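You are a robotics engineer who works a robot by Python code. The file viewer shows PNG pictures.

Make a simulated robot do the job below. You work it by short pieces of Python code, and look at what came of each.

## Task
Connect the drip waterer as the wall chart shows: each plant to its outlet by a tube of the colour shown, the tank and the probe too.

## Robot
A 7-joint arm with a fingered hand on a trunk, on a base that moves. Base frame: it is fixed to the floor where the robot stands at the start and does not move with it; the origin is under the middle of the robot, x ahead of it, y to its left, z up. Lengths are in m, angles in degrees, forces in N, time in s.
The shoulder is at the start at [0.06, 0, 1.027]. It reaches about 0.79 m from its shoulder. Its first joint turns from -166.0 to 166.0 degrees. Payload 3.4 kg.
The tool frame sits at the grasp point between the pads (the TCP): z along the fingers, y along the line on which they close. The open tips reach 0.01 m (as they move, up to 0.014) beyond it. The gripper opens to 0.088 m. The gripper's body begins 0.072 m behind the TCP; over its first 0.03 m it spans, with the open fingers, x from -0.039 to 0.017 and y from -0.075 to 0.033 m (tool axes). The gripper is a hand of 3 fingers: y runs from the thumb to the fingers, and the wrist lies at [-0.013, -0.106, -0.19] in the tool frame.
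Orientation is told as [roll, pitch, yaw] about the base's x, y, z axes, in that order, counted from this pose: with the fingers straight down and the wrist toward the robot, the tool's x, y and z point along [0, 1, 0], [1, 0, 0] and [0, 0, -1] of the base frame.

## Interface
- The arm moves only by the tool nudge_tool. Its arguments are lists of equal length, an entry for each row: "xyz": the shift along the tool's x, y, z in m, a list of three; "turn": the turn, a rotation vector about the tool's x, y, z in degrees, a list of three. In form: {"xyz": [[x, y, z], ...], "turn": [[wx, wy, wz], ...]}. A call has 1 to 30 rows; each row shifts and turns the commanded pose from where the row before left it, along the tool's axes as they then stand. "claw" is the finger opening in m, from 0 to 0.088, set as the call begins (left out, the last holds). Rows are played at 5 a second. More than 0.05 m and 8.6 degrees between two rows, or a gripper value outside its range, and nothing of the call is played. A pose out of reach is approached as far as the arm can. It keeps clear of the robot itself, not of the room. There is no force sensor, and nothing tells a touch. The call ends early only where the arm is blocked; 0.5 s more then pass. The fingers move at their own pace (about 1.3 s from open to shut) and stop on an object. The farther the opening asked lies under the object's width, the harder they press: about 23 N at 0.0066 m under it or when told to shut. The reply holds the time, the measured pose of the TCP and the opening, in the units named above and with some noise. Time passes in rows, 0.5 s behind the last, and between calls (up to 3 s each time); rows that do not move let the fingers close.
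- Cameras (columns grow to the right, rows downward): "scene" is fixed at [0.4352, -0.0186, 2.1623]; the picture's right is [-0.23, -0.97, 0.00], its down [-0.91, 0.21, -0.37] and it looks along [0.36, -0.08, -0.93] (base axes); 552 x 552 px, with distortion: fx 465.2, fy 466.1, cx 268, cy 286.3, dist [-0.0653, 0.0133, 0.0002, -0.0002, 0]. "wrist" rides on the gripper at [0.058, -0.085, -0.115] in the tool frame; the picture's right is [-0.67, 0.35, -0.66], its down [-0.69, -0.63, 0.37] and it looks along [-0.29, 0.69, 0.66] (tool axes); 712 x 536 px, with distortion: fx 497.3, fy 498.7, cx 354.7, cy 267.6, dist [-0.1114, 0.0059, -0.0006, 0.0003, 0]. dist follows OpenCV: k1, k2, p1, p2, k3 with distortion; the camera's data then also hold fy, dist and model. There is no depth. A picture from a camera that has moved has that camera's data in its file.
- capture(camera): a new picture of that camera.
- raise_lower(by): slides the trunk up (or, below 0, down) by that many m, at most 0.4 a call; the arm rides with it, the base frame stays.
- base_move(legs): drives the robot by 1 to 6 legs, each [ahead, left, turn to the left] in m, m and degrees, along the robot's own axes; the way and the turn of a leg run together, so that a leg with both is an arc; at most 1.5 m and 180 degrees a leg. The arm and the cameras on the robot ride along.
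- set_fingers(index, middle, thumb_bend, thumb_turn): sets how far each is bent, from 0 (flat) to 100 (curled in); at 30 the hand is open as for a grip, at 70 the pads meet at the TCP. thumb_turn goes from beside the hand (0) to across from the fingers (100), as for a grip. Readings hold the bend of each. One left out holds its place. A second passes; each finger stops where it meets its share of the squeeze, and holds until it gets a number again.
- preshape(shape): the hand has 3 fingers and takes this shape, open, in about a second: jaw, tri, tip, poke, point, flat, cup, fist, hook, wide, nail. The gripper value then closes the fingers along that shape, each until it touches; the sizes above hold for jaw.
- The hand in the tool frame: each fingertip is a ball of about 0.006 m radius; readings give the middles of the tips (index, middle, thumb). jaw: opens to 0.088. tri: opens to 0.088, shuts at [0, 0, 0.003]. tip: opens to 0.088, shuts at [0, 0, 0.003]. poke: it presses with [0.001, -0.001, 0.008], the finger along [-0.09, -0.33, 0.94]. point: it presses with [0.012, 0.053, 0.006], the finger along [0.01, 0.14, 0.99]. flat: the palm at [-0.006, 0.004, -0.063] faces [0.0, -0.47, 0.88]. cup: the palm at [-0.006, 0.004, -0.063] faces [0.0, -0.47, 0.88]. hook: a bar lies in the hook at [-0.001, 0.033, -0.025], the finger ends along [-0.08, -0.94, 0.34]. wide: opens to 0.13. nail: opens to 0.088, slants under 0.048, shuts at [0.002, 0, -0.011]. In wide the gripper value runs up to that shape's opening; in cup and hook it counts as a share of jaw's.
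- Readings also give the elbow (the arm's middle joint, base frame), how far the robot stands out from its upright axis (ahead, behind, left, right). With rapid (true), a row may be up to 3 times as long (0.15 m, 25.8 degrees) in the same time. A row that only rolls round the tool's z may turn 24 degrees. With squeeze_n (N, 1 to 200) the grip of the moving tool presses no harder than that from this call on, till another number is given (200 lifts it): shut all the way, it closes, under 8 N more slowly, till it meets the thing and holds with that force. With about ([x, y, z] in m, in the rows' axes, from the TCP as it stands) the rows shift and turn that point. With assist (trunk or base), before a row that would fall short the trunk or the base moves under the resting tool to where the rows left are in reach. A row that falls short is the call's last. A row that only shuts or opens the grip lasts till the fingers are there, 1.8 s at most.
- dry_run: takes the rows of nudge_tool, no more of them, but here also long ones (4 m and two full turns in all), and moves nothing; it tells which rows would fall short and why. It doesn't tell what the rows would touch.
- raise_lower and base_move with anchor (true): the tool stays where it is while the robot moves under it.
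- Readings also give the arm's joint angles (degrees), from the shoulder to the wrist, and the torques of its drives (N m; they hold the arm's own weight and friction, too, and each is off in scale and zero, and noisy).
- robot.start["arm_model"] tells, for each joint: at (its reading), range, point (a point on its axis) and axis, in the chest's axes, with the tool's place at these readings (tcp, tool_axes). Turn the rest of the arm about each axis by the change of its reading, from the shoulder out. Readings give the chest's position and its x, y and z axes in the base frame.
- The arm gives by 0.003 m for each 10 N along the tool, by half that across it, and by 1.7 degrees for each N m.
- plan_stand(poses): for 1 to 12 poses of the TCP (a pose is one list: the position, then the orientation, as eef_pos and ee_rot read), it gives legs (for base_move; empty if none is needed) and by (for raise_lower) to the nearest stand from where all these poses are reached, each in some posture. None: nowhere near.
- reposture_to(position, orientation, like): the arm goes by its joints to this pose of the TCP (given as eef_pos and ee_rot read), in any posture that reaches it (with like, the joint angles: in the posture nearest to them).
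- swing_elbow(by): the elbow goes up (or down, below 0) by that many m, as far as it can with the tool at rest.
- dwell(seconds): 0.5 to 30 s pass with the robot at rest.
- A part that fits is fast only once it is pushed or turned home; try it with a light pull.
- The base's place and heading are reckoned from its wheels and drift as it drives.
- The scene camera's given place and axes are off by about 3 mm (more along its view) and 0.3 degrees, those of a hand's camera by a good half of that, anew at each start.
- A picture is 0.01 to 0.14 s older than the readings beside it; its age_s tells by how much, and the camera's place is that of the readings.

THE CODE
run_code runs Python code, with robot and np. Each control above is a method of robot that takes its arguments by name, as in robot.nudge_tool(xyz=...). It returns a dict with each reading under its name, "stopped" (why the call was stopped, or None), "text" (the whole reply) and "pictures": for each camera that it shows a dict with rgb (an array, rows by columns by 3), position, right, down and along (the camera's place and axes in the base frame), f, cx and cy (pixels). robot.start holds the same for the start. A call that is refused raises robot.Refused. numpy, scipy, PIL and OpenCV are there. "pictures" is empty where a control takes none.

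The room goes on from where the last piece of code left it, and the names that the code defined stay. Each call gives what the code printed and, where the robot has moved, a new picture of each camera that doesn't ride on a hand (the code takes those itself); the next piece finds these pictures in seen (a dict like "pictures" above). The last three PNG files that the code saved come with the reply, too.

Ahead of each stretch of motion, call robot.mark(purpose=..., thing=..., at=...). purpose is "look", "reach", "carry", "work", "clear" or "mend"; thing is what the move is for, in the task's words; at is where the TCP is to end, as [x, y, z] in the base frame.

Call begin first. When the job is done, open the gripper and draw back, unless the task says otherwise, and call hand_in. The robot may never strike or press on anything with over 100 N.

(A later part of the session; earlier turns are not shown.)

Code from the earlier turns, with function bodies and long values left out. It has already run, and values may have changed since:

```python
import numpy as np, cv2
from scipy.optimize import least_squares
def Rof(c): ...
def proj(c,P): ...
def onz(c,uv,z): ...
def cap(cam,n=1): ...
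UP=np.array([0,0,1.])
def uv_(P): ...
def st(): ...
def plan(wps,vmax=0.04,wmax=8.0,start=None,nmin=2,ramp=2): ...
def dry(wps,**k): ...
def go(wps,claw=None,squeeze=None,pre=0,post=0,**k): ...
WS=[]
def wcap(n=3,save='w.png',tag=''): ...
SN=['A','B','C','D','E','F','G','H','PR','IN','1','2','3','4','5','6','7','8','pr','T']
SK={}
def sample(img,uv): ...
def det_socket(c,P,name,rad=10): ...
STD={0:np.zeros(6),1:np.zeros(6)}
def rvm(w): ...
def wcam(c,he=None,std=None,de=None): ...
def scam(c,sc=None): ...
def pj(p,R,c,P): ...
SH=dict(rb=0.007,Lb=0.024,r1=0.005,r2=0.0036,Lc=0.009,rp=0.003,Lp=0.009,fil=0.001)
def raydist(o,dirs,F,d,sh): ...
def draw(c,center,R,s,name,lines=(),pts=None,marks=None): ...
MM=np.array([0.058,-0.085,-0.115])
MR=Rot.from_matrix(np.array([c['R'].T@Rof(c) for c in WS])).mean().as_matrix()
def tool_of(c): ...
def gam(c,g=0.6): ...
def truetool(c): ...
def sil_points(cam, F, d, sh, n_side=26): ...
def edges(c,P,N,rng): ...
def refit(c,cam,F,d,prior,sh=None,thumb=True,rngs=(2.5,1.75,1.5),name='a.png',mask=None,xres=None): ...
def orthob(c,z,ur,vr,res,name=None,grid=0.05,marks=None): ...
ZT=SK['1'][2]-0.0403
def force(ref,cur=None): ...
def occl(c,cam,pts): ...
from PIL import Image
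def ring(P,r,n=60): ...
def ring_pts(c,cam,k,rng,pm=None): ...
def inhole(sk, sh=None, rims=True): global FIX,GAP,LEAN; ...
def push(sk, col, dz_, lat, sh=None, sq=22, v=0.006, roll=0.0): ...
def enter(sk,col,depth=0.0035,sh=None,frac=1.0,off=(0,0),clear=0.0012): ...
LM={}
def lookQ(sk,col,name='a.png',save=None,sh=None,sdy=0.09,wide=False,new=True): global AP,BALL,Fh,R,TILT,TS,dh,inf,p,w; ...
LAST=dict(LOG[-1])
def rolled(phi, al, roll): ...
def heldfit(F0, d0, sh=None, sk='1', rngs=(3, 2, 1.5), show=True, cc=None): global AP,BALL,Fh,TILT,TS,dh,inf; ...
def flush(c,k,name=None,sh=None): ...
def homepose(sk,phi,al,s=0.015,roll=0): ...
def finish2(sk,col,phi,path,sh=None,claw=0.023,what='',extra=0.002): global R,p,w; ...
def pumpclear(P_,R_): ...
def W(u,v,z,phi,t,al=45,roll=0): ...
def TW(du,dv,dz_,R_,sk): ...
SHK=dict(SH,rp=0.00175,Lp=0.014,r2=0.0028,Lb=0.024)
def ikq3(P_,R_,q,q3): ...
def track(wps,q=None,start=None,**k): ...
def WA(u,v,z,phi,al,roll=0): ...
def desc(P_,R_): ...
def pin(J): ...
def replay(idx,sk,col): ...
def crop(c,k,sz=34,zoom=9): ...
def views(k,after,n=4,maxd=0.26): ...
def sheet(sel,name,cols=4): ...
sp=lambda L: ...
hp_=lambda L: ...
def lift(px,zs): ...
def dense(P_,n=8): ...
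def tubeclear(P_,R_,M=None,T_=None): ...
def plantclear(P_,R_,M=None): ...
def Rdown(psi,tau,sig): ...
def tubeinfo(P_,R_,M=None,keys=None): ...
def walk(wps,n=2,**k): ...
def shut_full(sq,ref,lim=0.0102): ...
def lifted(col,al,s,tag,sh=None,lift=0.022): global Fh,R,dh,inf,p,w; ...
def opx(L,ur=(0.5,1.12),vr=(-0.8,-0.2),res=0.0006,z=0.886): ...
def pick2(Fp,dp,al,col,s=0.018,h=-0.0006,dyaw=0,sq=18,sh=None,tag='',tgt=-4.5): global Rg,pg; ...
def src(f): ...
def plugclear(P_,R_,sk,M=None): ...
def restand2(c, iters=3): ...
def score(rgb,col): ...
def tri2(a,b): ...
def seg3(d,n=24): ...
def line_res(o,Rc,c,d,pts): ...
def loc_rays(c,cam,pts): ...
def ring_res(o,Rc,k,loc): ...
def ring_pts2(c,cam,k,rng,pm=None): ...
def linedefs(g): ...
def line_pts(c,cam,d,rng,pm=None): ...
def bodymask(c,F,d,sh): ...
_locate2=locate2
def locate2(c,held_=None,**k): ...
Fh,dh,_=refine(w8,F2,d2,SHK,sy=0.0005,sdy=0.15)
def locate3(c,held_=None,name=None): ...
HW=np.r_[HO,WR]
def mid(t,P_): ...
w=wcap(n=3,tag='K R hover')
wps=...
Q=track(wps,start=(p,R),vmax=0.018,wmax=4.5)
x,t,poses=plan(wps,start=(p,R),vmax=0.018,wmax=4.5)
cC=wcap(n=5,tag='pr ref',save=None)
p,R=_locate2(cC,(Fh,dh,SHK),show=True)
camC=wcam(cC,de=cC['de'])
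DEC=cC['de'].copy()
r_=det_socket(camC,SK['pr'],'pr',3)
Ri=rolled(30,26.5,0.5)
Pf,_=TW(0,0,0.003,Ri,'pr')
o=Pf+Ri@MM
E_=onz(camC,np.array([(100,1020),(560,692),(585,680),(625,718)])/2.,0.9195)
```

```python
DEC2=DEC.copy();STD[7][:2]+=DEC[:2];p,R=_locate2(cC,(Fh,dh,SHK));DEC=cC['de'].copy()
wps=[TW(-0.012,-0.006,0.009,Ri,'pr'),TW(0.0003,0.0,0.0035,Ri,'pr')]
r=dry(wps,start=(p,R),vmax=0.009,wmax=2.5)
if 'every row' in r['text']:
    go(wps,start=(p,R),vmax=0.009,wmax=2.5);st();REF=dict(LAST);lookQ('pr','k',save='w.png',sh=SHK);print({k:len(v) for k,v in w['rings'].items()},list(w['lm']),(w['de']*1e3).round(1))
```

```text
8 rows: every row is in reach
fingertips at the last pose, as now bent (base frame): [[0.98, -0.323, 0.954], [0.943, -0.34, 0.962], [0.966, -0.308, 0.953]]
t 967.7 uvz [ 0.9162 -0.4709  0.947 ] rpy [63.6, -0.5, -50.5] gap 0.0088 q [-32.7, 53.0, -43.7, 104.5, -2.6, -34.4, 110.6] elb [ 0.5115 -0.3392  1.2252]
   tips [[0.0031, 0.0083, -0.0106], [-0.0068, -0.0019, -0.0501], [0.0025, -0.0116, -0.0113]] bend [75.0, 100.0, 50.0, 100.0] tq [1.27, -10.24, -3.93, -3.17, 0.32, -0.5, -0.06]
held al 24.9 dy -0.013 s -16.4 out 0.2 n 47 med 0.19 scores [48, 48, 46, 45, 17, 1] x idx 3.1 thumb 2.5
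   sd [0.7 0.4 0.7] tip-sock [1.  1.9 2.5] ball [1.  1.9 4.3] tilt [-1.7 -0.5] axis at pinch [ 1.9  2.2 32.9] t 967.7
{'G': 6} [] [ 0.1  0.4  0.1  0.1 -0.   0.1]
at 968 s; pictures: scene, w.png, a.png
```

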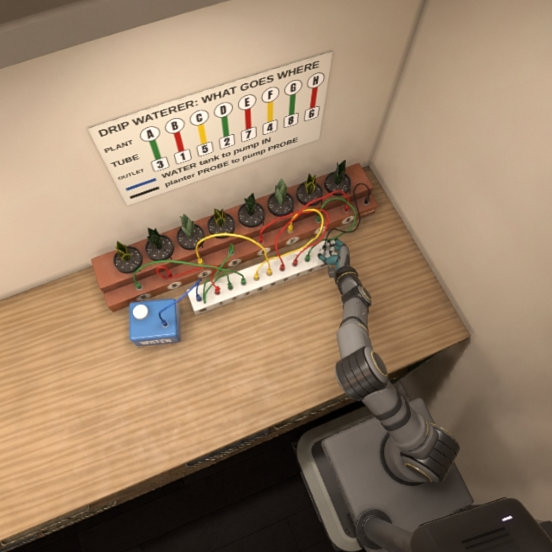

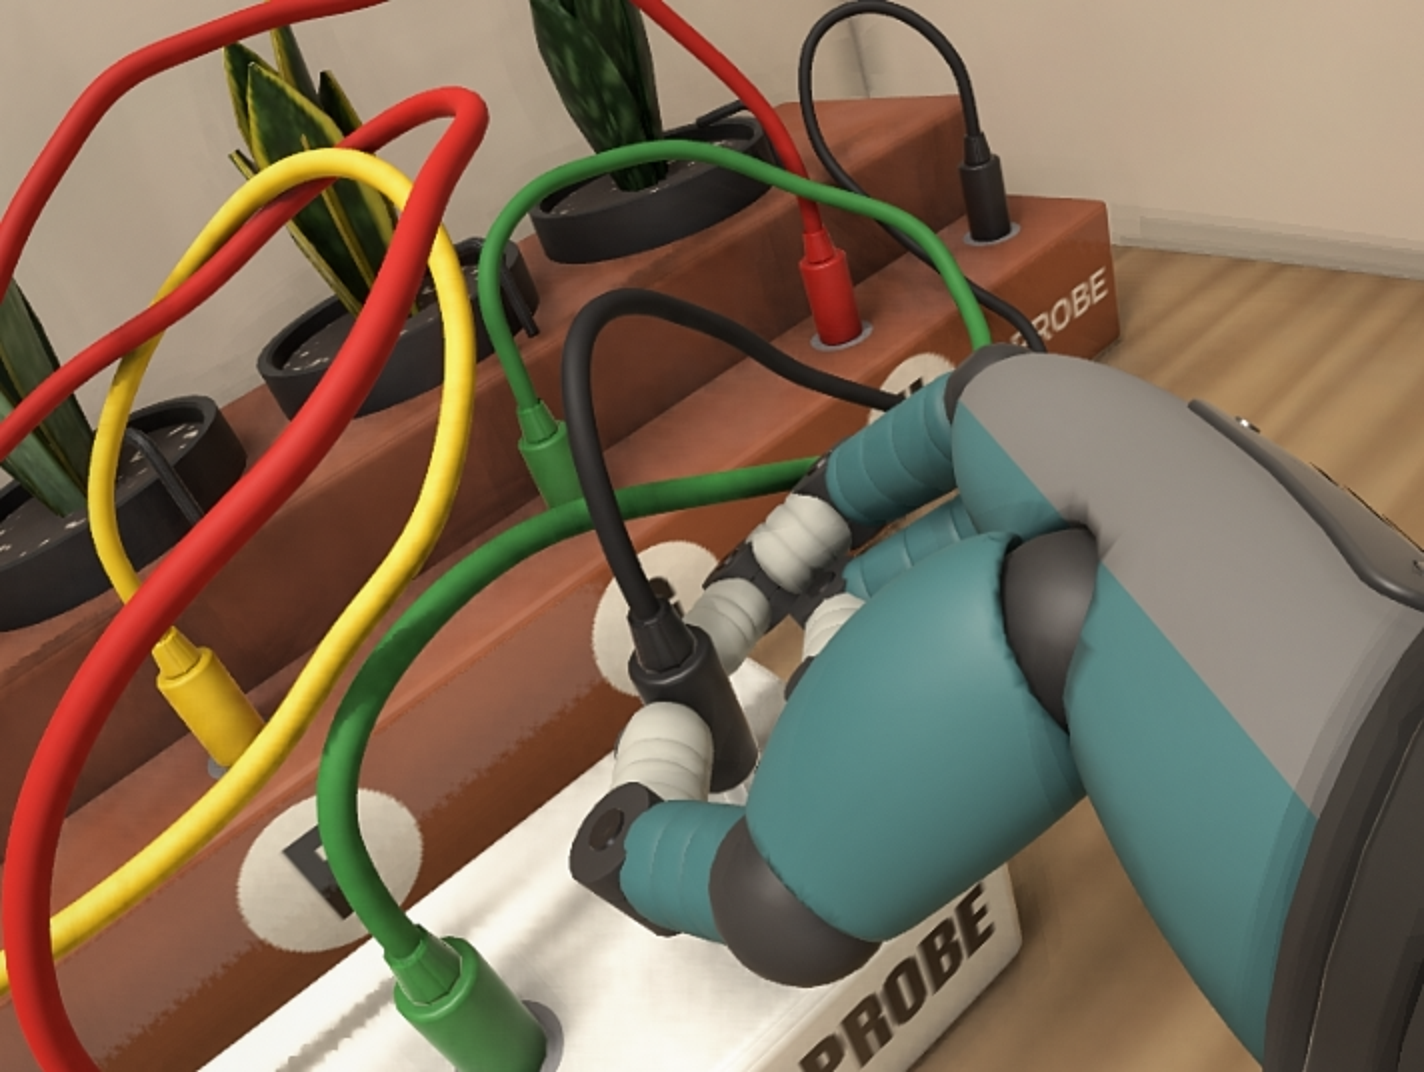

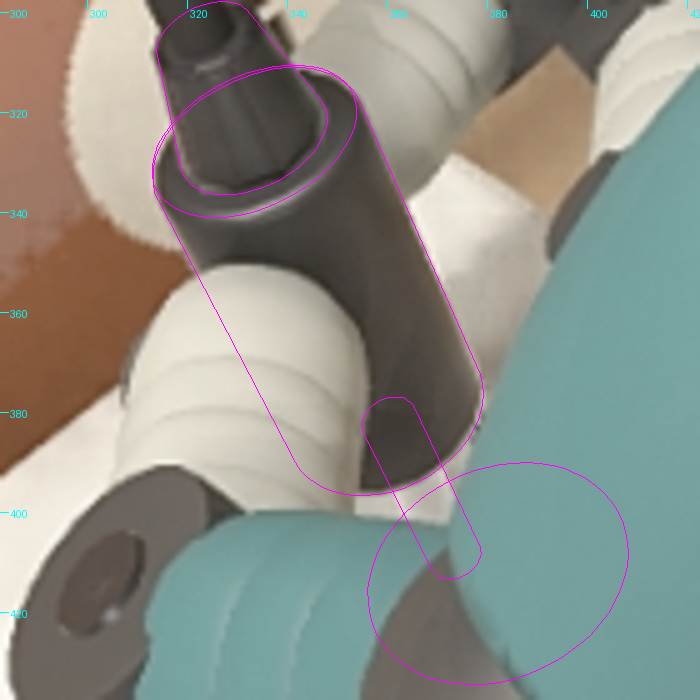

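```python
camC=wcam(cC,de=DEC);REFP={}
for k,sh in (('8',SH),('H',SH),('PR',SHK),('F',SH),('G',SH)):
    P=SK[k];F1,d1,i1=refit(cC,camC,P,-UP,lambda F,d:np.r_[(F-P)/0.0004,d[:2]/0.02],rngs=(2.5,1.5),name=None,thumb=True,sh=sh);print(k,(uv_(F1-P)*1e3).round(1),np.degrees(uv_(d1)[:2]).round(1),i1['n'],i1['med'])
    if k in('8','H','PR','F'): REFP[k]=(F1,d1,sh)
def wl_pts(c,cam,d,rng,pm=None):
    X=seg3(d,40);P=proj(cam,X);T=np.gradient(P,axis=0);N=np.c_[T[:,1],-T[:,0]];N/=np.linalg.norm(N,axis=1)[:,None];H,W_=c['rgb'].shape[:2];Q=(X-cam['position'])@Rof(cam)
    ok=(P[:,0]>8)&(P[:,0]<W_-9)&(P[:,1]>8)&(P[:,1]<H-9)&(np.hypot(Q[:,0],Q[:,1])<0.95*Q[:,2])
    if ok.sum()<4: return np.zeros((0,2))
    P,N=P[ok],N[ok];E_,b,ok=edges(c,P,N,rng);f=c['rgb'].astype(np.float32);a,b2=sample(f,E_+N*3),sample(f,E_-N*3);sw=a[:,2]<b2[:,2];a,b2=np.where(sw[:,None],b2,a),np.where(sw[:,None],a,b2)
    ok&=(a[:,2]>150)&(a[:,0]-a[:,2]<35)&(b2[:,0]-b2[:,2]>35)&(b2[:,0]>b2[:,1]*1.12)
    return E_[ok]
PL={'back':((0.9443,-0.497,0.9195),(0.9445,-0.39,0.9195)),'right':((0.94,-0.501,0.9195),(0.90,-0.501,0.9195))}
for k,d in list(PL.items()):
    v=wl_pts(cC,camC,d,4);X=uv_(onz(camC,v,0.9195));j=0 if k=='back' else 1
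    co=np.polyfit(X[:,1-j],X[:,j],1) if k=='back' else np.array([0,np.median(X[:,j])]);print(k,len(v),co,np.std(X[:,j]-np.polyval(co,X[:,1-j]))*1e3)
    PL[k]=tuple(tuple(np.polyval(co,a[1-j]) if i==j else a[i] for i in range(3)) for a in d)
def locate4(c,held_=None,name='b.png'):
    pm=bodymask(c,*held_) if held_ else None;cam0=wcam(c);c['obs']={};c['lm']={};best=None;H,W_=c['rgb'].shape[:2]
    for dz0 in (0,0.0015,0.003,-0.0015):
        de=DEC+np.r_[0,0,dz0,0,0,0]
        for rng in (4.5,2.5,1.75):
            cam=wcam(c,de=de);px={k:wl_pts(c,cam,d,rng) for k,d in PL.items()}
            for k,(F,d,sh) in REFP.items():
                P,N=sil_points(cam,F,d,sh);m=(P[:,0]>6)&(P[:,0]<W_-7)&(P[:,1]>6)&(P[:,1]<H-7)
                if m.sum()<8: continue
                P,N=P[m],N[m];E_,b,ok=edges(c,P,N,rng);ok&=~occl(c,cam,P)&(b>6);px[k]=E_[ok]
            for k in ('8','pr'): px['r'+k]=ring_pts(c,cam,k,min(rng,3),pm)
            ob={k:loc_rays(c,cam,v) for k,v in px.items() if len(v)>4}
            def res(d,k):
                o=cam0['position']+d[:3];Rc=rvm(d[3:])@Rof(cam0)
                if k in PL: return line_res(o,Rc,c,PL[k],ob[k])
                if k[0]=='r': return ring_res(o,Rc,k[1:],ob[k])
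                v,t,sa=raydist(o,ob[k]@Rc.T,*REFP[k]);return v/t*497
            def fn(d):
                out=[(d-DEC)/np.r_[0.001,0.001,0.0015,[0.002]*3]]
                for k in ob: r=res(d,k)/0.3;out.append(np.sign(r)*np.sqrt(2.25*np.log1p((r/1.5)**2))*0.3)
                return np.concatenate(out)
            o=least_squares(fn,de,x_scale=1e-3);de=o.x
        n=sum((np.abs(res(de,k))<0.5).sum() for k in ob)
        if best is None or n>best[0]: best=(n,de,px,np.sqrt(np.diag(np.linalg.inv(o.jac.T@o.jac)))[:3],{k:(len(v),round(float(np.median(res(de,k))),2),round(float(np.median(np.abs(res(de,k)))),2)) for k,v in ob.items()})
    n,de,px,c['sd'],rep=best;c['de']=de;c['px']=px;c['rings']={'pr':px['rpr']} if len(px['rpr']) else {}
    print('   de',((de-DEC)*1e3).round(2),n,rep)
    if name: cam=wcam(c,de=de);draw(gam(c,0.8),np.array([310,300]),230,2,name,[proj(cam,seg3(d)) for d in PL.values()]+[proj(cam,ring(SK['pr'],0.009))],np.concatenate(list(px.values())))
    return truetool(c)
def locate2(c,held_=None,**k):
    if c['stand']==7 and np.linalg.norm(tool_of(c)[0]-SK['pr'])<0.045: return locate4(c,held_)
    return _locate2(c,held_,**k)
lookQ('pr','k',sh=SHK)
```

```text
8 [ 0.1  0.2 -0.3] [ 0.9 -0.5] 73 0.17
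H [0.2 0.1 0.1] [ 0.4 -0.4] 93 0.32
PR [0.2 0.1 0.2] [0.2 0.4] 79 0.1
F [-0.   0.1  0. ] [-0.1  1.8] 82 0.19
G [-0.3  0.1 -0.3] [ 0.2 -0.1] 74 0.19
back 22 [0.0106 0.9504] 0.04652427141304712
right 16 [ 0.     -0.5015] 0.10939303393258332
held al 25.1 dy -0.013 s -16.3 out 0.2 n 51 med 0.14 scores [50, 44, 44, 44, 43, 18] x idx 3.1 thumb 2.5
   de [ 1.53 -0.95  1.66  0.3  -0.    0.82] 306 {'back': (24, -0.0, 0.03), 'right': (8, 0.17, 0.17), '8': (65, -0.25, 0.29), 'H': (95, -0.26, 0.3), 'PR': (91, -0.19, 0.2), 'F': (75, 0.2, 0.25), 'r8': (11, -0.19, 0.21)}
   sd [0.2 0.2 0.3] tip-sock [2.1 0.5 3.8] ball [2.2 0.5 5.5] tilt [-1.5 -0.4] axis at pinch [ 2.9  0.7 34.1] t 967.7
at 968 s; pictures: b.png, a.png
```

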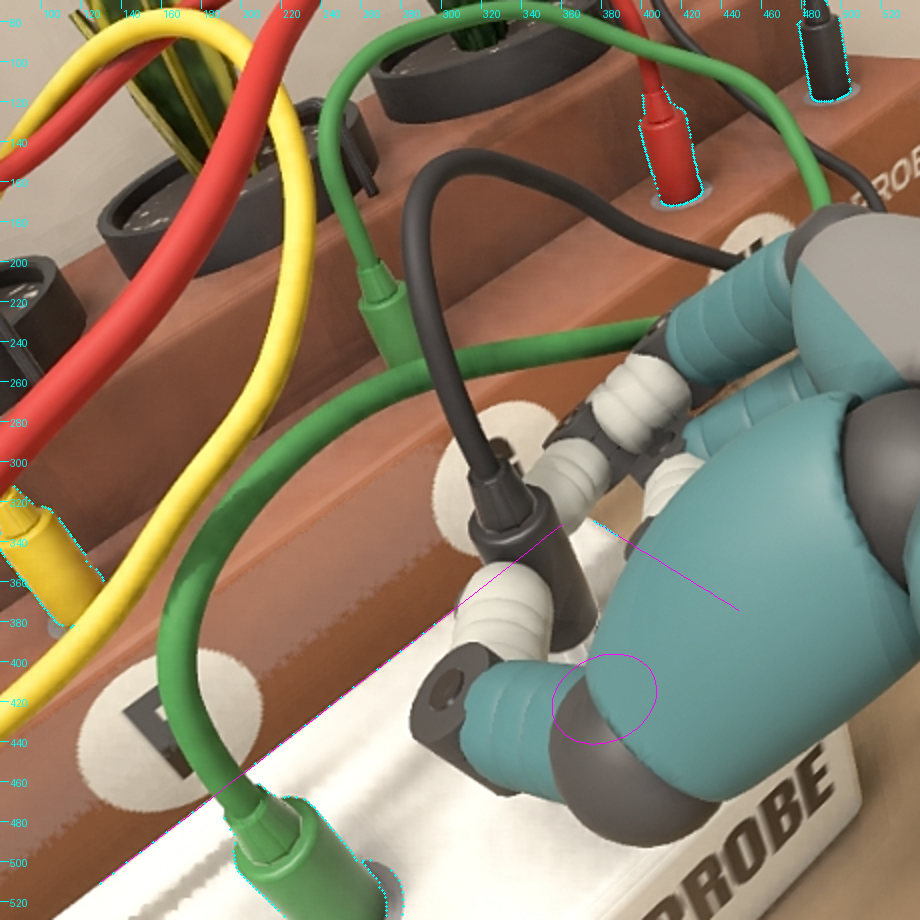

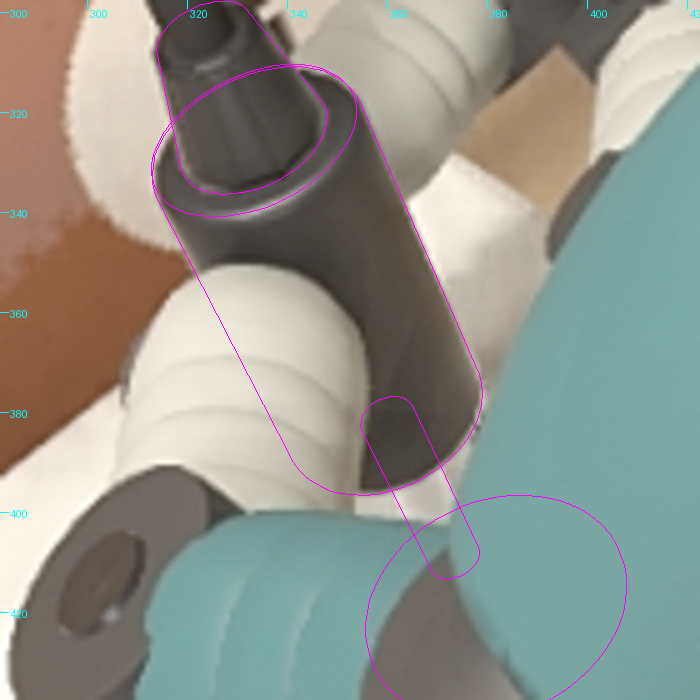

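```python
robot.mark(purpose='work',thing='black probe plug into the pump PROBE socket',at=list(map(float,SK['pr']-R@Fh)))
tipT=Fh+dh*SHK['Lp'];go([TW(-0.0001,0.0,0.0022,R,'pr')],start=(p,R),vmax=0.004);print(force(REF));REF=dict(LAST);lookQ('pr','k',sh=SHK)
if np.linalg.norm(TS[:2])<0.0012:
    TILT=np.zeros(2);enter('pr','k',depth=0.0038,clear=min(0.0015,TS[2]-0.0003),sh=SHK);st()
```

```text
[-2.8  0.4  1. ]
held al 25.2 dy -0.014 s -16.5 out 0.3 n 50 med 0.23 scores [52, 51, 49, 48, 48, 38] x idx 3.1 thumb 2.5
   de [ 0.22 -0.04  1.88 -1.62 -0.28  1.97] 310 {'back': (28, 0.03, 0.04), 'right': (5, 0.58, 0.58), '8': (73, -0.32, 0.34), 'H': (102, -0.28, 0.34), 'PR': (94, -0.12, 0.2), 'F': (76, 0.21, 0.23), 'r8': (11, -0.29, 0.32)}
   sd [0.2 0.2 0.3] tip-sock [-0.2 -0.2  1.4] ball [-0.1 -0.2  3.2] tilt [-1.5 -0.3] axis at pinch [ 0.6 -0.1 31.9] t 968.7
force [ 1.1 -0.1 -1. ]
held al 25.8 dy -0.011 s -16.3 out 0.2 n 52 med 0.19 scores [50, 47, 45, 44, 19, 16] x idx 3.1 thumb 2.5
   de [ 1.38  1.55  1.96  0.17 -0.54 -0.31] 323 {'back': (29, 0.01, 0.04), '8': (77, -0.24, 0.29), 'H': (99, -0.28, 0.3), 'PR': (92, -0.14, 0.19), 'F': (82, 0.2, 0.25), 'r8': (14, -0.03, 0.13)}
   sd [0.2 0.2 0.3] tip-sock [-0.6  0.3 -1.8] ball [-0.5  0.3 -0. ] tilt [-0.9 -0.2] axis at pinch [-0.1  0.4 28.5] t 969.5
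   in hole: gap 11.6 lean [1.1 0.2] fix [-0.6 -0.1] {'n': 55, 'med': 0.19, 'dl': np.float64(-0.09)}
t 969.5 uvz [ 0.9126 -0.4717  0.9408] rpy [63.5, -0.5, -50.6] gap 0.0088 q [-33.6, 54.1, -44.6, 105.1, -2.4, -35.4, 111.7] elb [ 0.5135 -0.3362  1.2206]
   tips [[0.0031, 0.0083, -0.0106], [-0.0068, -0.0019, -0.0501], [0.0025, -0.0116, -0.0113]] bend [75.0, 100.0, 50.0, 100.0] tq [1.47, -9.95, -3.54, -2.68, 0.25, -0.47, -0.09]
at 970 s; pictures: scene, b.png, a.png
```

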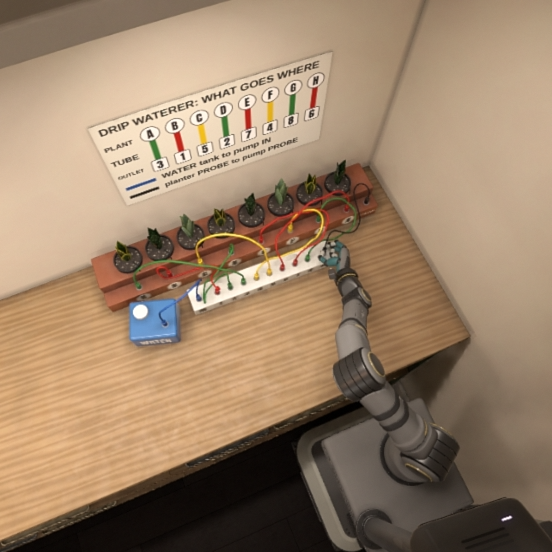

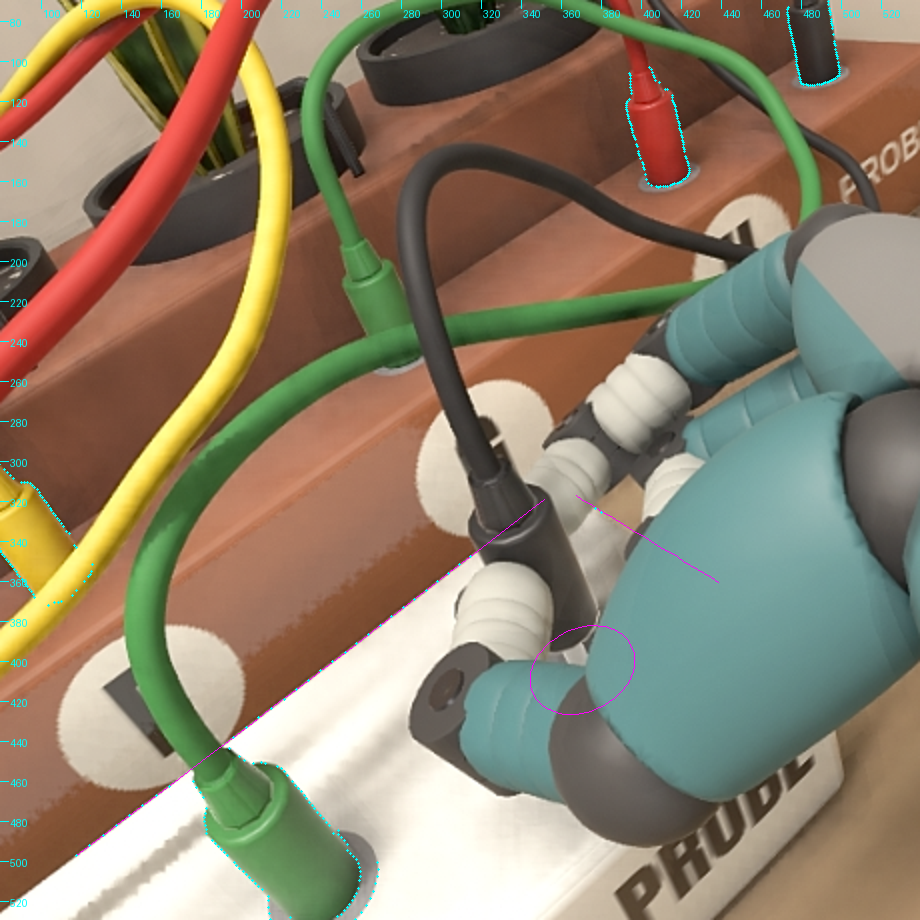

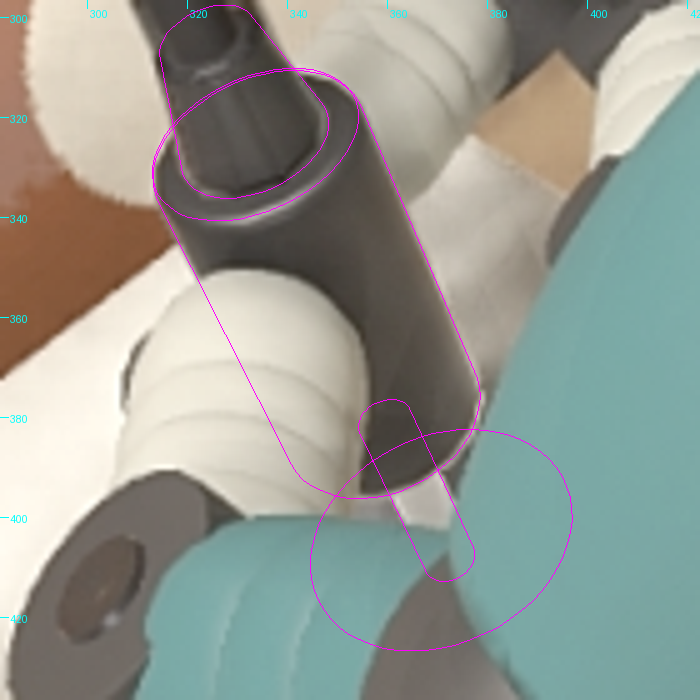

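```python
push('pr','k',0.0075,FIX*0.3,sh=SHK,sq=21);st();print(pumpclear(p-UP*GAP,R))
```

```text
force [-2.8  0.7 -3.5]
held al 23.9 dy -0.054 s -15.9 out 0.6 n 54 med 0.32 scores [51, 46, 44, 44, 41, 37] x idx 3.1 thumb 1.5
   de [ 0.94 -0.01  1.72  0.01 -0.36  0.11] 335 {'back': (27, -0.04, 0.05), '8': (85, -0.27, 0.28), 'H': (97, -0.23, 0.32), 'PR': (91, -0.17, 0.26), 'F': (83, 0.19, 0.23), 'r8': (20, -0.0, 0.2)}
   sd [0.1 0.2 0.3] tip-sock [-1.1  0.6 -9. ] ball [-0.9  0.6 -7.2] tilt [-3.5  1. ] axis at pinch [ 0.8  0.1 20.9] t 970.7
   in hole: gap 4.9 lean [ 2.6 -1. ] fix [-1.1  0.4] {'n': 59, 'med': 0.23, 'dl': np.float64(-0.02)}
t 970.7 uvz [ 0.9128 -0.4717  0.934 ] rpy [63.5, -0.5, -50.4] gap 0.0075 q [-33.1, 55.4, -44.0, 104.5, -1.5, -36.2, 111.5] elb [ 0.5169 -0.331   1.2136]
   tips [[0.0031, 0.0083, -0.0106], [-0.0068, -0.0019, -0.0501], [0.0015, -0.0107, -0.0115]] bend [74.0, 100.0, 50.0, 100.0] tq [1.08, -8.19, -2.39, -0.9, -0.23, 0.1, -0.13]
(np.float64(0.0055), array([-0.01 ,  0.021, -0.029,  0.008]))
at 971 s; pictures: scene, b.png, a.png
```

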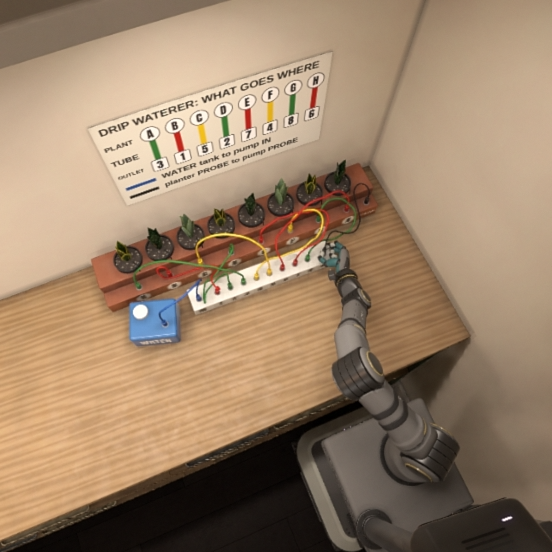

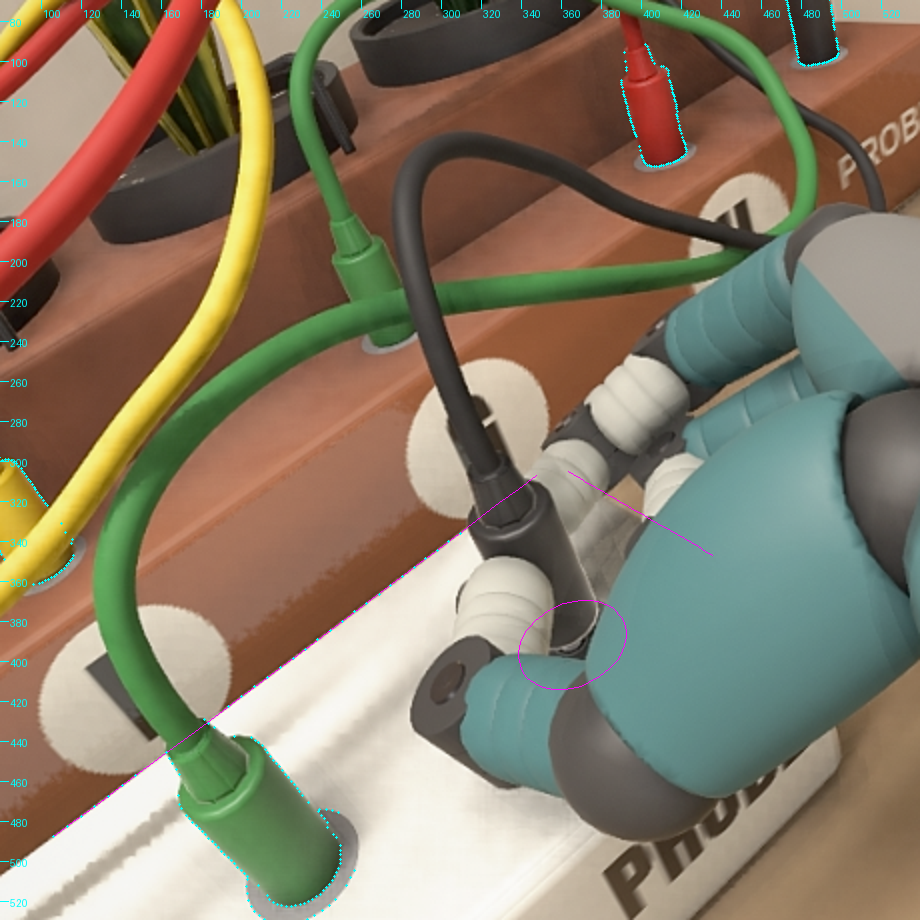

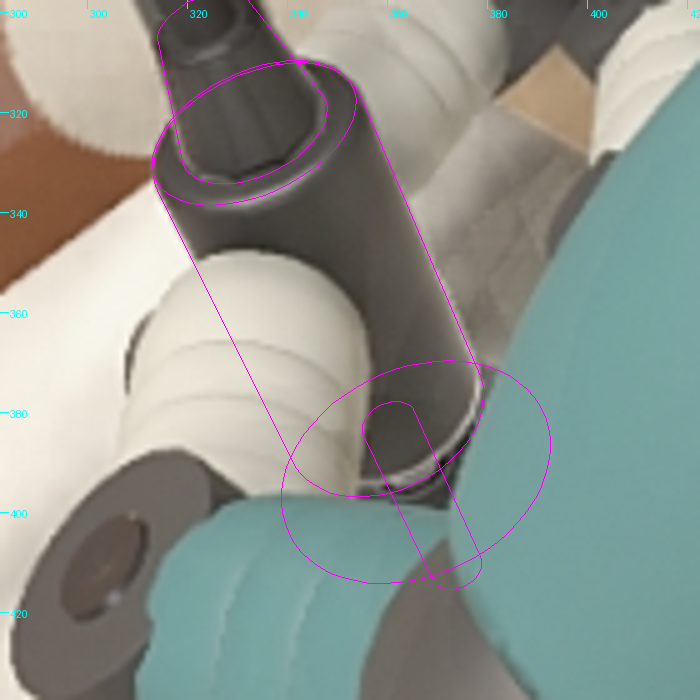

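```python
push('pr','k',0.0105,FIX*0.8,sh=SHK,sq=23);st();print(pumpclear(p,R))
```

```text
force [ -2.9  -0.5 -11.3]
held al 24.7 dy -0.025 s -15.0 out -0.3 n 49 med 0.13 scores [45, 22, 18, 10, 4, 1] x idx 3.1 thumb 3.5
   de [ 0.88 -0.06  0.41 -0.54  0.26  0.45] 352 {'back': (25, -0.02, 0.03), '8': (96, -0.25, 0.28), 'H': (96, -0.19, 0.3), 'PR': (98, -0.18, 0.2), 'F': (76, 0.16, 0.22), 'r8': (26, 0.06, 0.19)}
   sd [0.1 0.2 0.3] tip-sock [ -1.5   0.  -14.5] ball [ -1.4   0.  -12.7] tilt [-1.8 -0.1] axis at pinch [-0.6  0.1 14.5] t 971.8
   in hole: gap -0.9 lean [1.2 0.4] fix [-0.4 -0.1] {'n': 53, 'med': 0.16, 'dl': np.float64(-0.05)}
t 971.8 uvz [ 0.9115 -0.472   0.9268] rpy [63.8, -0.5, -50.4] gap 0.0074 q [-32.8, 56.8, -43.5, 104.1, -0.3, -37.1, 111.1] elb [ 0.5202 -0.3355  1.2083]
   tips [[0.0031, 0.0083, -0.0106], [-0.0068, -0.0019, -0.0501], [0.0035, -0.0112, -0.0119]] bend [74.0, 100.0, 50.0, 100.0] tq [1.71, -4.35, -0.35, 1.83, -0.83, 1.58, -0.33]
(np.float64(0.0029), array([-0.01 ,  0.021, -0.029,  0.008]))
at 972 s; pictures: scene, b.png, a.png
```

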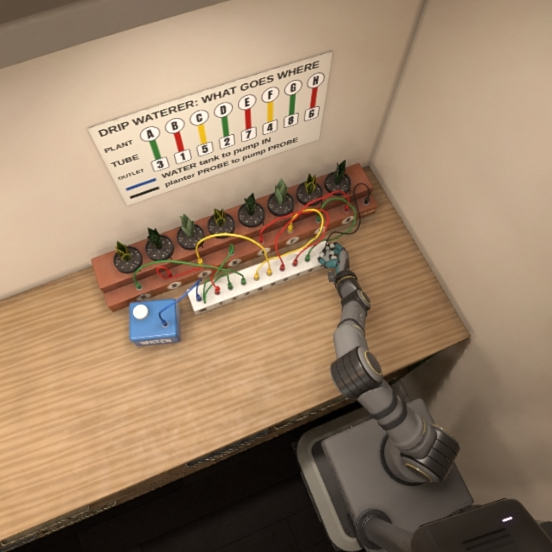

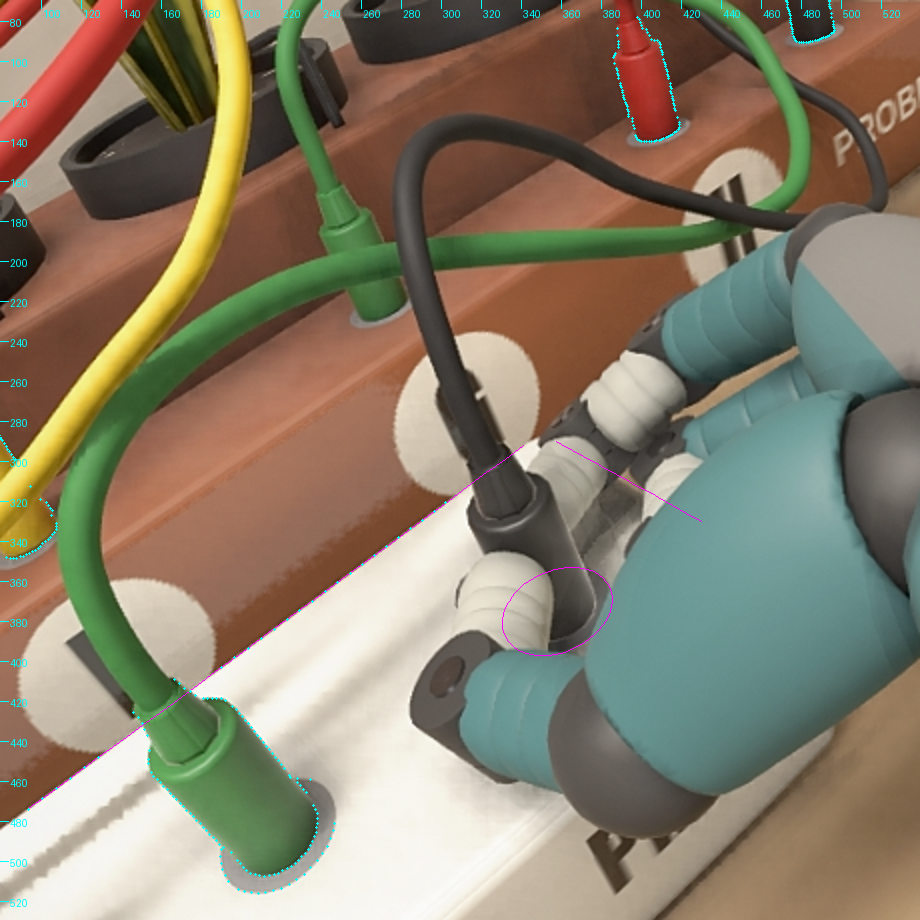

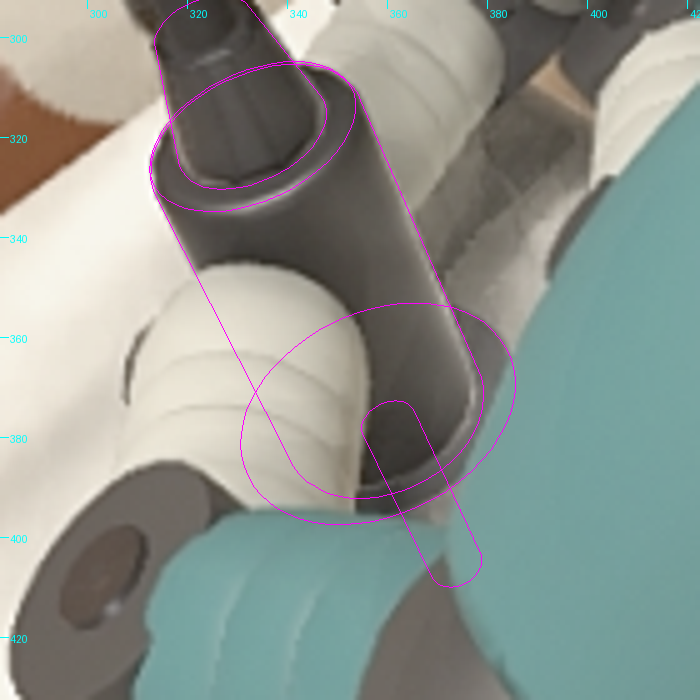

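```python
try:
    ok=finish2('pr','k',30,[(0.02,0.003,0),(0.05,0.016,0.003),(0.09,0.04,0.012)],sh=SHK,claw=0.018,what='black plug in the pump PROBE socket',extra=0.0018)
except Exception as e: print('fit failed',e)
for k,sh in (('pr',SHK),('8',SH),('PR',SHK),('G',SH),('H',SH)):
    try: flush(w,k,name='f.png' if k=='pr' else None,sh=sh)
    except Exception as e: print(k,'not in view')
```

```text
pull [-1.5  1.1  3.4]
held al 23.9 dy -0.026 s -16.9 out -0.6 n 47 med 0.19 scores [46, 46, 37, 29, 23, 12] x idx 3.8 thumb 2.3
   de [ 1.45  0.97  0.52 -1.36  0.43  0.05] 343 {'back': (27, -0.0, 0.03), '8': (82, -0.21, 0.24), 'H': (98, -0.18, 0.3), 'PR': (90, -0.08, 0.18), 'F': (84, 0.18, 0.25), 'r8': (31, -0.01, 0.11)}
   sd [0.1 0.2 0.3] tip-sock [ -1.6   0.1 -14.7] ball [ -1.6   0.1 -13. ] tilt [-2.8 -0.3] axis at pinch [-0.1  0.3 16.2] t 973.1
   in hole: gap -1.3 lean [2.4 0.5] fix [-0.8 -0.1] {'n': 43, 'med': 0.16, 'dl': np.float64(-0.01)}
t 976.2 uvz [ 0.827  -0.505   0.9712] rpy [63.6, -0.5, -50.5] gap 0.018 q [-37.3, 39.9, -51.2, 126.7, -10.4, -45.2, 109.7] elb [ 0.4736 -0.3493  1.2731]
   tips [[0.0019, 0.0153, -0.0101], [-0.0078, -0.0033, -0.0398], [0.0015, -0.0151, -0.0125]] bend [71.0, 93.0, 50.0, 100.0] tq [1.44, -8.43, -3.58, -2.5, 0.19, -0.56, -0.01]
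standing: gap 0.6 tilt [ 6.1 -1.1] rear [-2.7  0.5 24.8] 80 0.17 [0.52 0.09 0.38 0.79 0.96]
pr ring off [0.1 0. ] r 8.9 40 | gap -0.1 tilt [-0.  -0.8] 77 0.18
8 ring off [-0.1 -0. ] r 9.0 40 | gap -0.2 tilt [ 0.2 -0.2] 73 0.21
PR ring off [ 3.3 -1.2] r 9.2 30 | gap -1.4 tilt [0.1 0.1] 97 0.29
G ring off [-1.2  0.8] r 9.4 21 | gap 0.2 tilt [0.2 1.5] 72 0.2
H ring off [ 1.7 -0.4] r 9.2 25 | gap -0.8 tilt [-0.  -0.3] 96 0.26
at 976 s; pictures: scene, w.png, a.png, f.png
```

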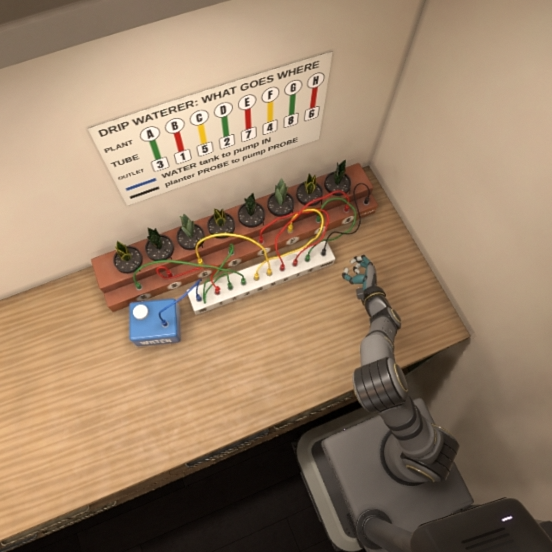

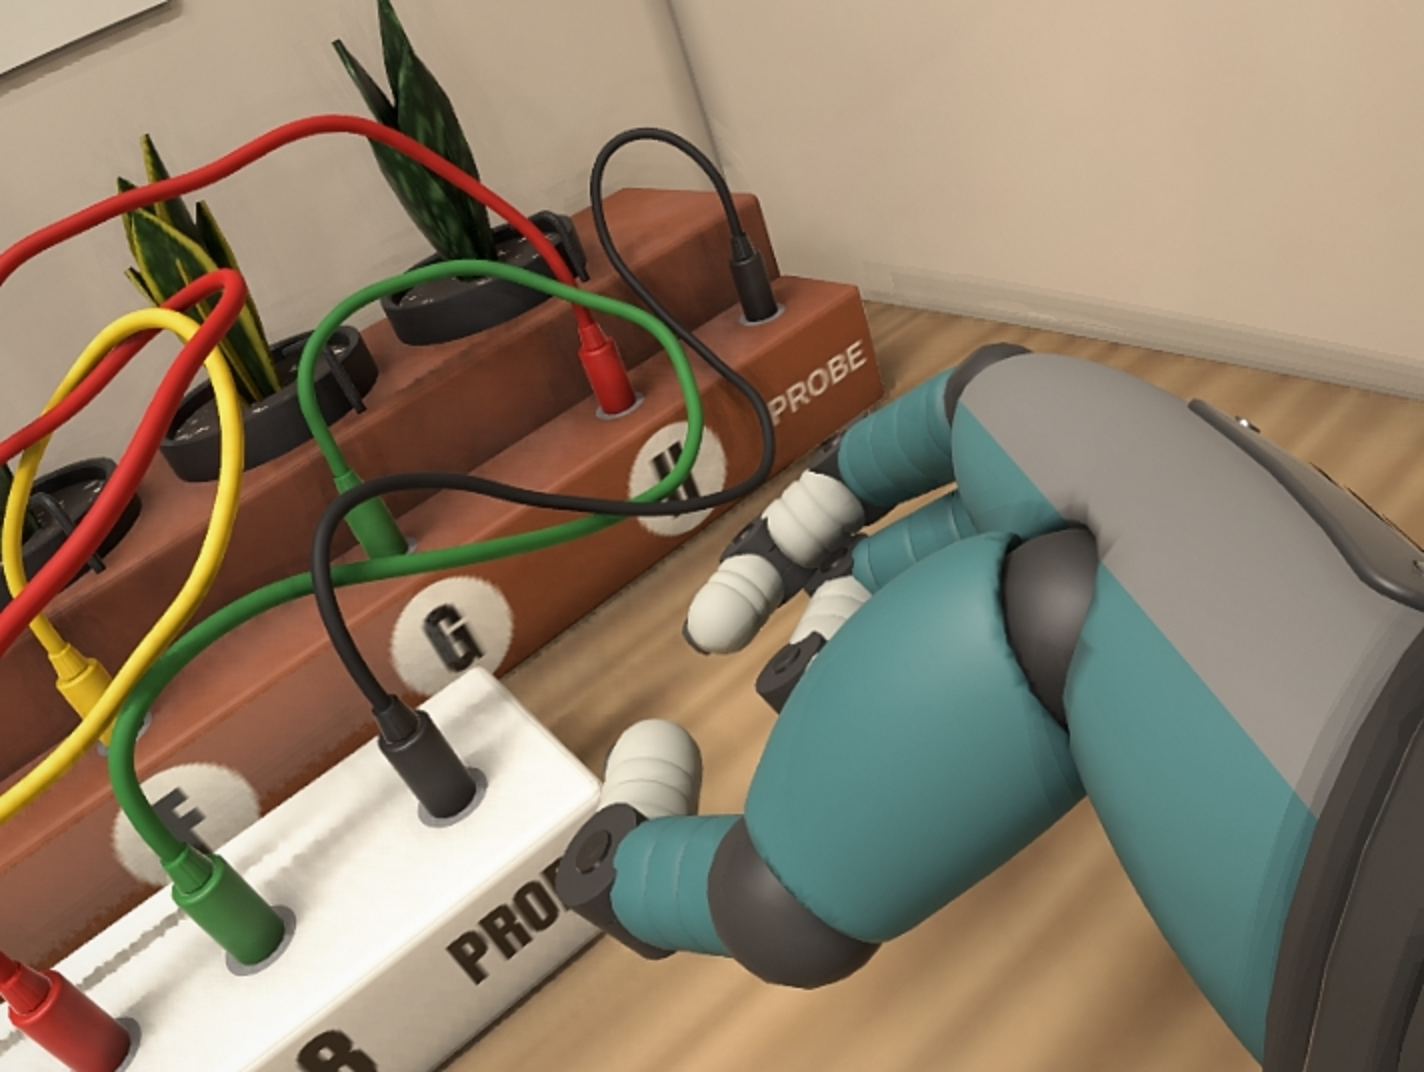

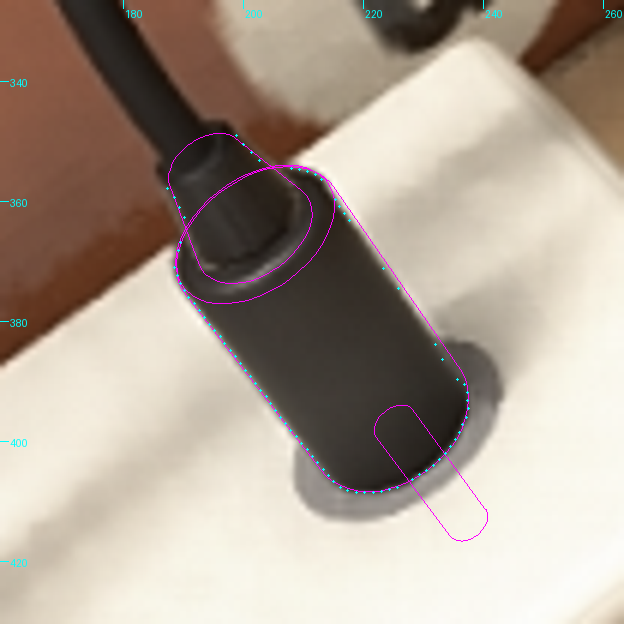

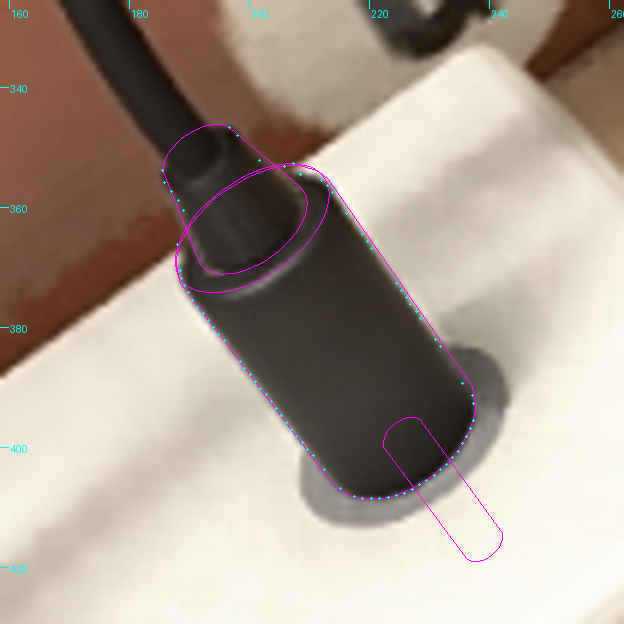

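```python
S=scam(cap('scene',12));orthob(S,ZT+0.05,(0.8,1.15),(-0.76,0.22),0.0007,'o.png')
src_=np.float32([[88,126],[332,51],[320,151],[127,205]]);M_=cv2.getPerspectiveTransform(src_,np.float32([[20,20],[1180,20],[1180,520],[20,520]]))
Image.fromarray(cv2.warpPerspective(S['rgb'],M_,(1200,540),flags=cv2.INTER_CUBIC)).save('chart.png')
print(len(WS),[(i,c.get('tag')) for i,c in enumerate(WS) if 'clear' in c.get('tag','')])
def latest(k,maxd=0.27):
    out=[]
    for i,c in enumerate(WS):
        if 'de' not in c or 'tips' not in c: continue
        cam=wcam(c,de=c['de']);v=SK[k]-cam['position'];d=np.linalg.norm(v)
        if d>maxd or v@Rof(cam)[:,2]<0.6*d: continue
        u=proj(cam,np.array([SK[k],SK[k]+UP*0.024]))
        if not (u[:,0].min()>25 and u[:,0].max()<690 and u[:,1].min()>20 and u[:,1].max()<515): continue
        if occl(c,cam,proj(cam,ring(SK[k],0.01))).any(): continue
        out.append(i)
    return out
LT={k:latest(k) for k in SN};print({k:v[-4:] for k,v in LT.items()})
```

```text
422 [(44, '2 clear'), (63, 'D clear'), (86, 'D clear'), (101, 'F clear'), (111, '2 clear'), (154, 'B clear'), (215, '1 clear'), (223, 'E clear'), (233, '3 clear'), (242, '4 clear'), (261, 'A clear'), (273, '5 clear'), (286, 'C clear'), (306, 'IN clear'), (307, 'IN clear2'), (316, 'T clear'), (327, 'H clear'), (353, '6 clear'), (359, 'E clear'), (370, 'G clear'), (382, '7 clear'), (392, '8 clear'), (409, 'PR clear'), (421, 'pr clear')]
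{'A': [261, 313, 314, 315], 'B': [154, 261], 'C': [302, 303, 304, 305], 'D': [268, 269, 293, 359], 'E': [352, 359, 374, 375], 'F': [417, 418, 419, 420], 'G': [417, 418, 419, 420], 'H': [327], 'PR': [368, 369, 398, 409], 'IN': [312, 313, 314, 315], '1': [302, 303, 304, 305], '2': [302, 303, 304, 305], '3': [302, 303, 304, 305], '4': [350, 351, 352, 393], '5': [373, 380, 381, 393], '6': [332, 353, 373, 393], '7': [385, 392, 393, 396], '8': [396, 412, 413, 421], 'pr': [363, 382, 392, 421], 'T': [288, 306, 307, 316]}
at 976 s; pictures: o.png, chart.png
```

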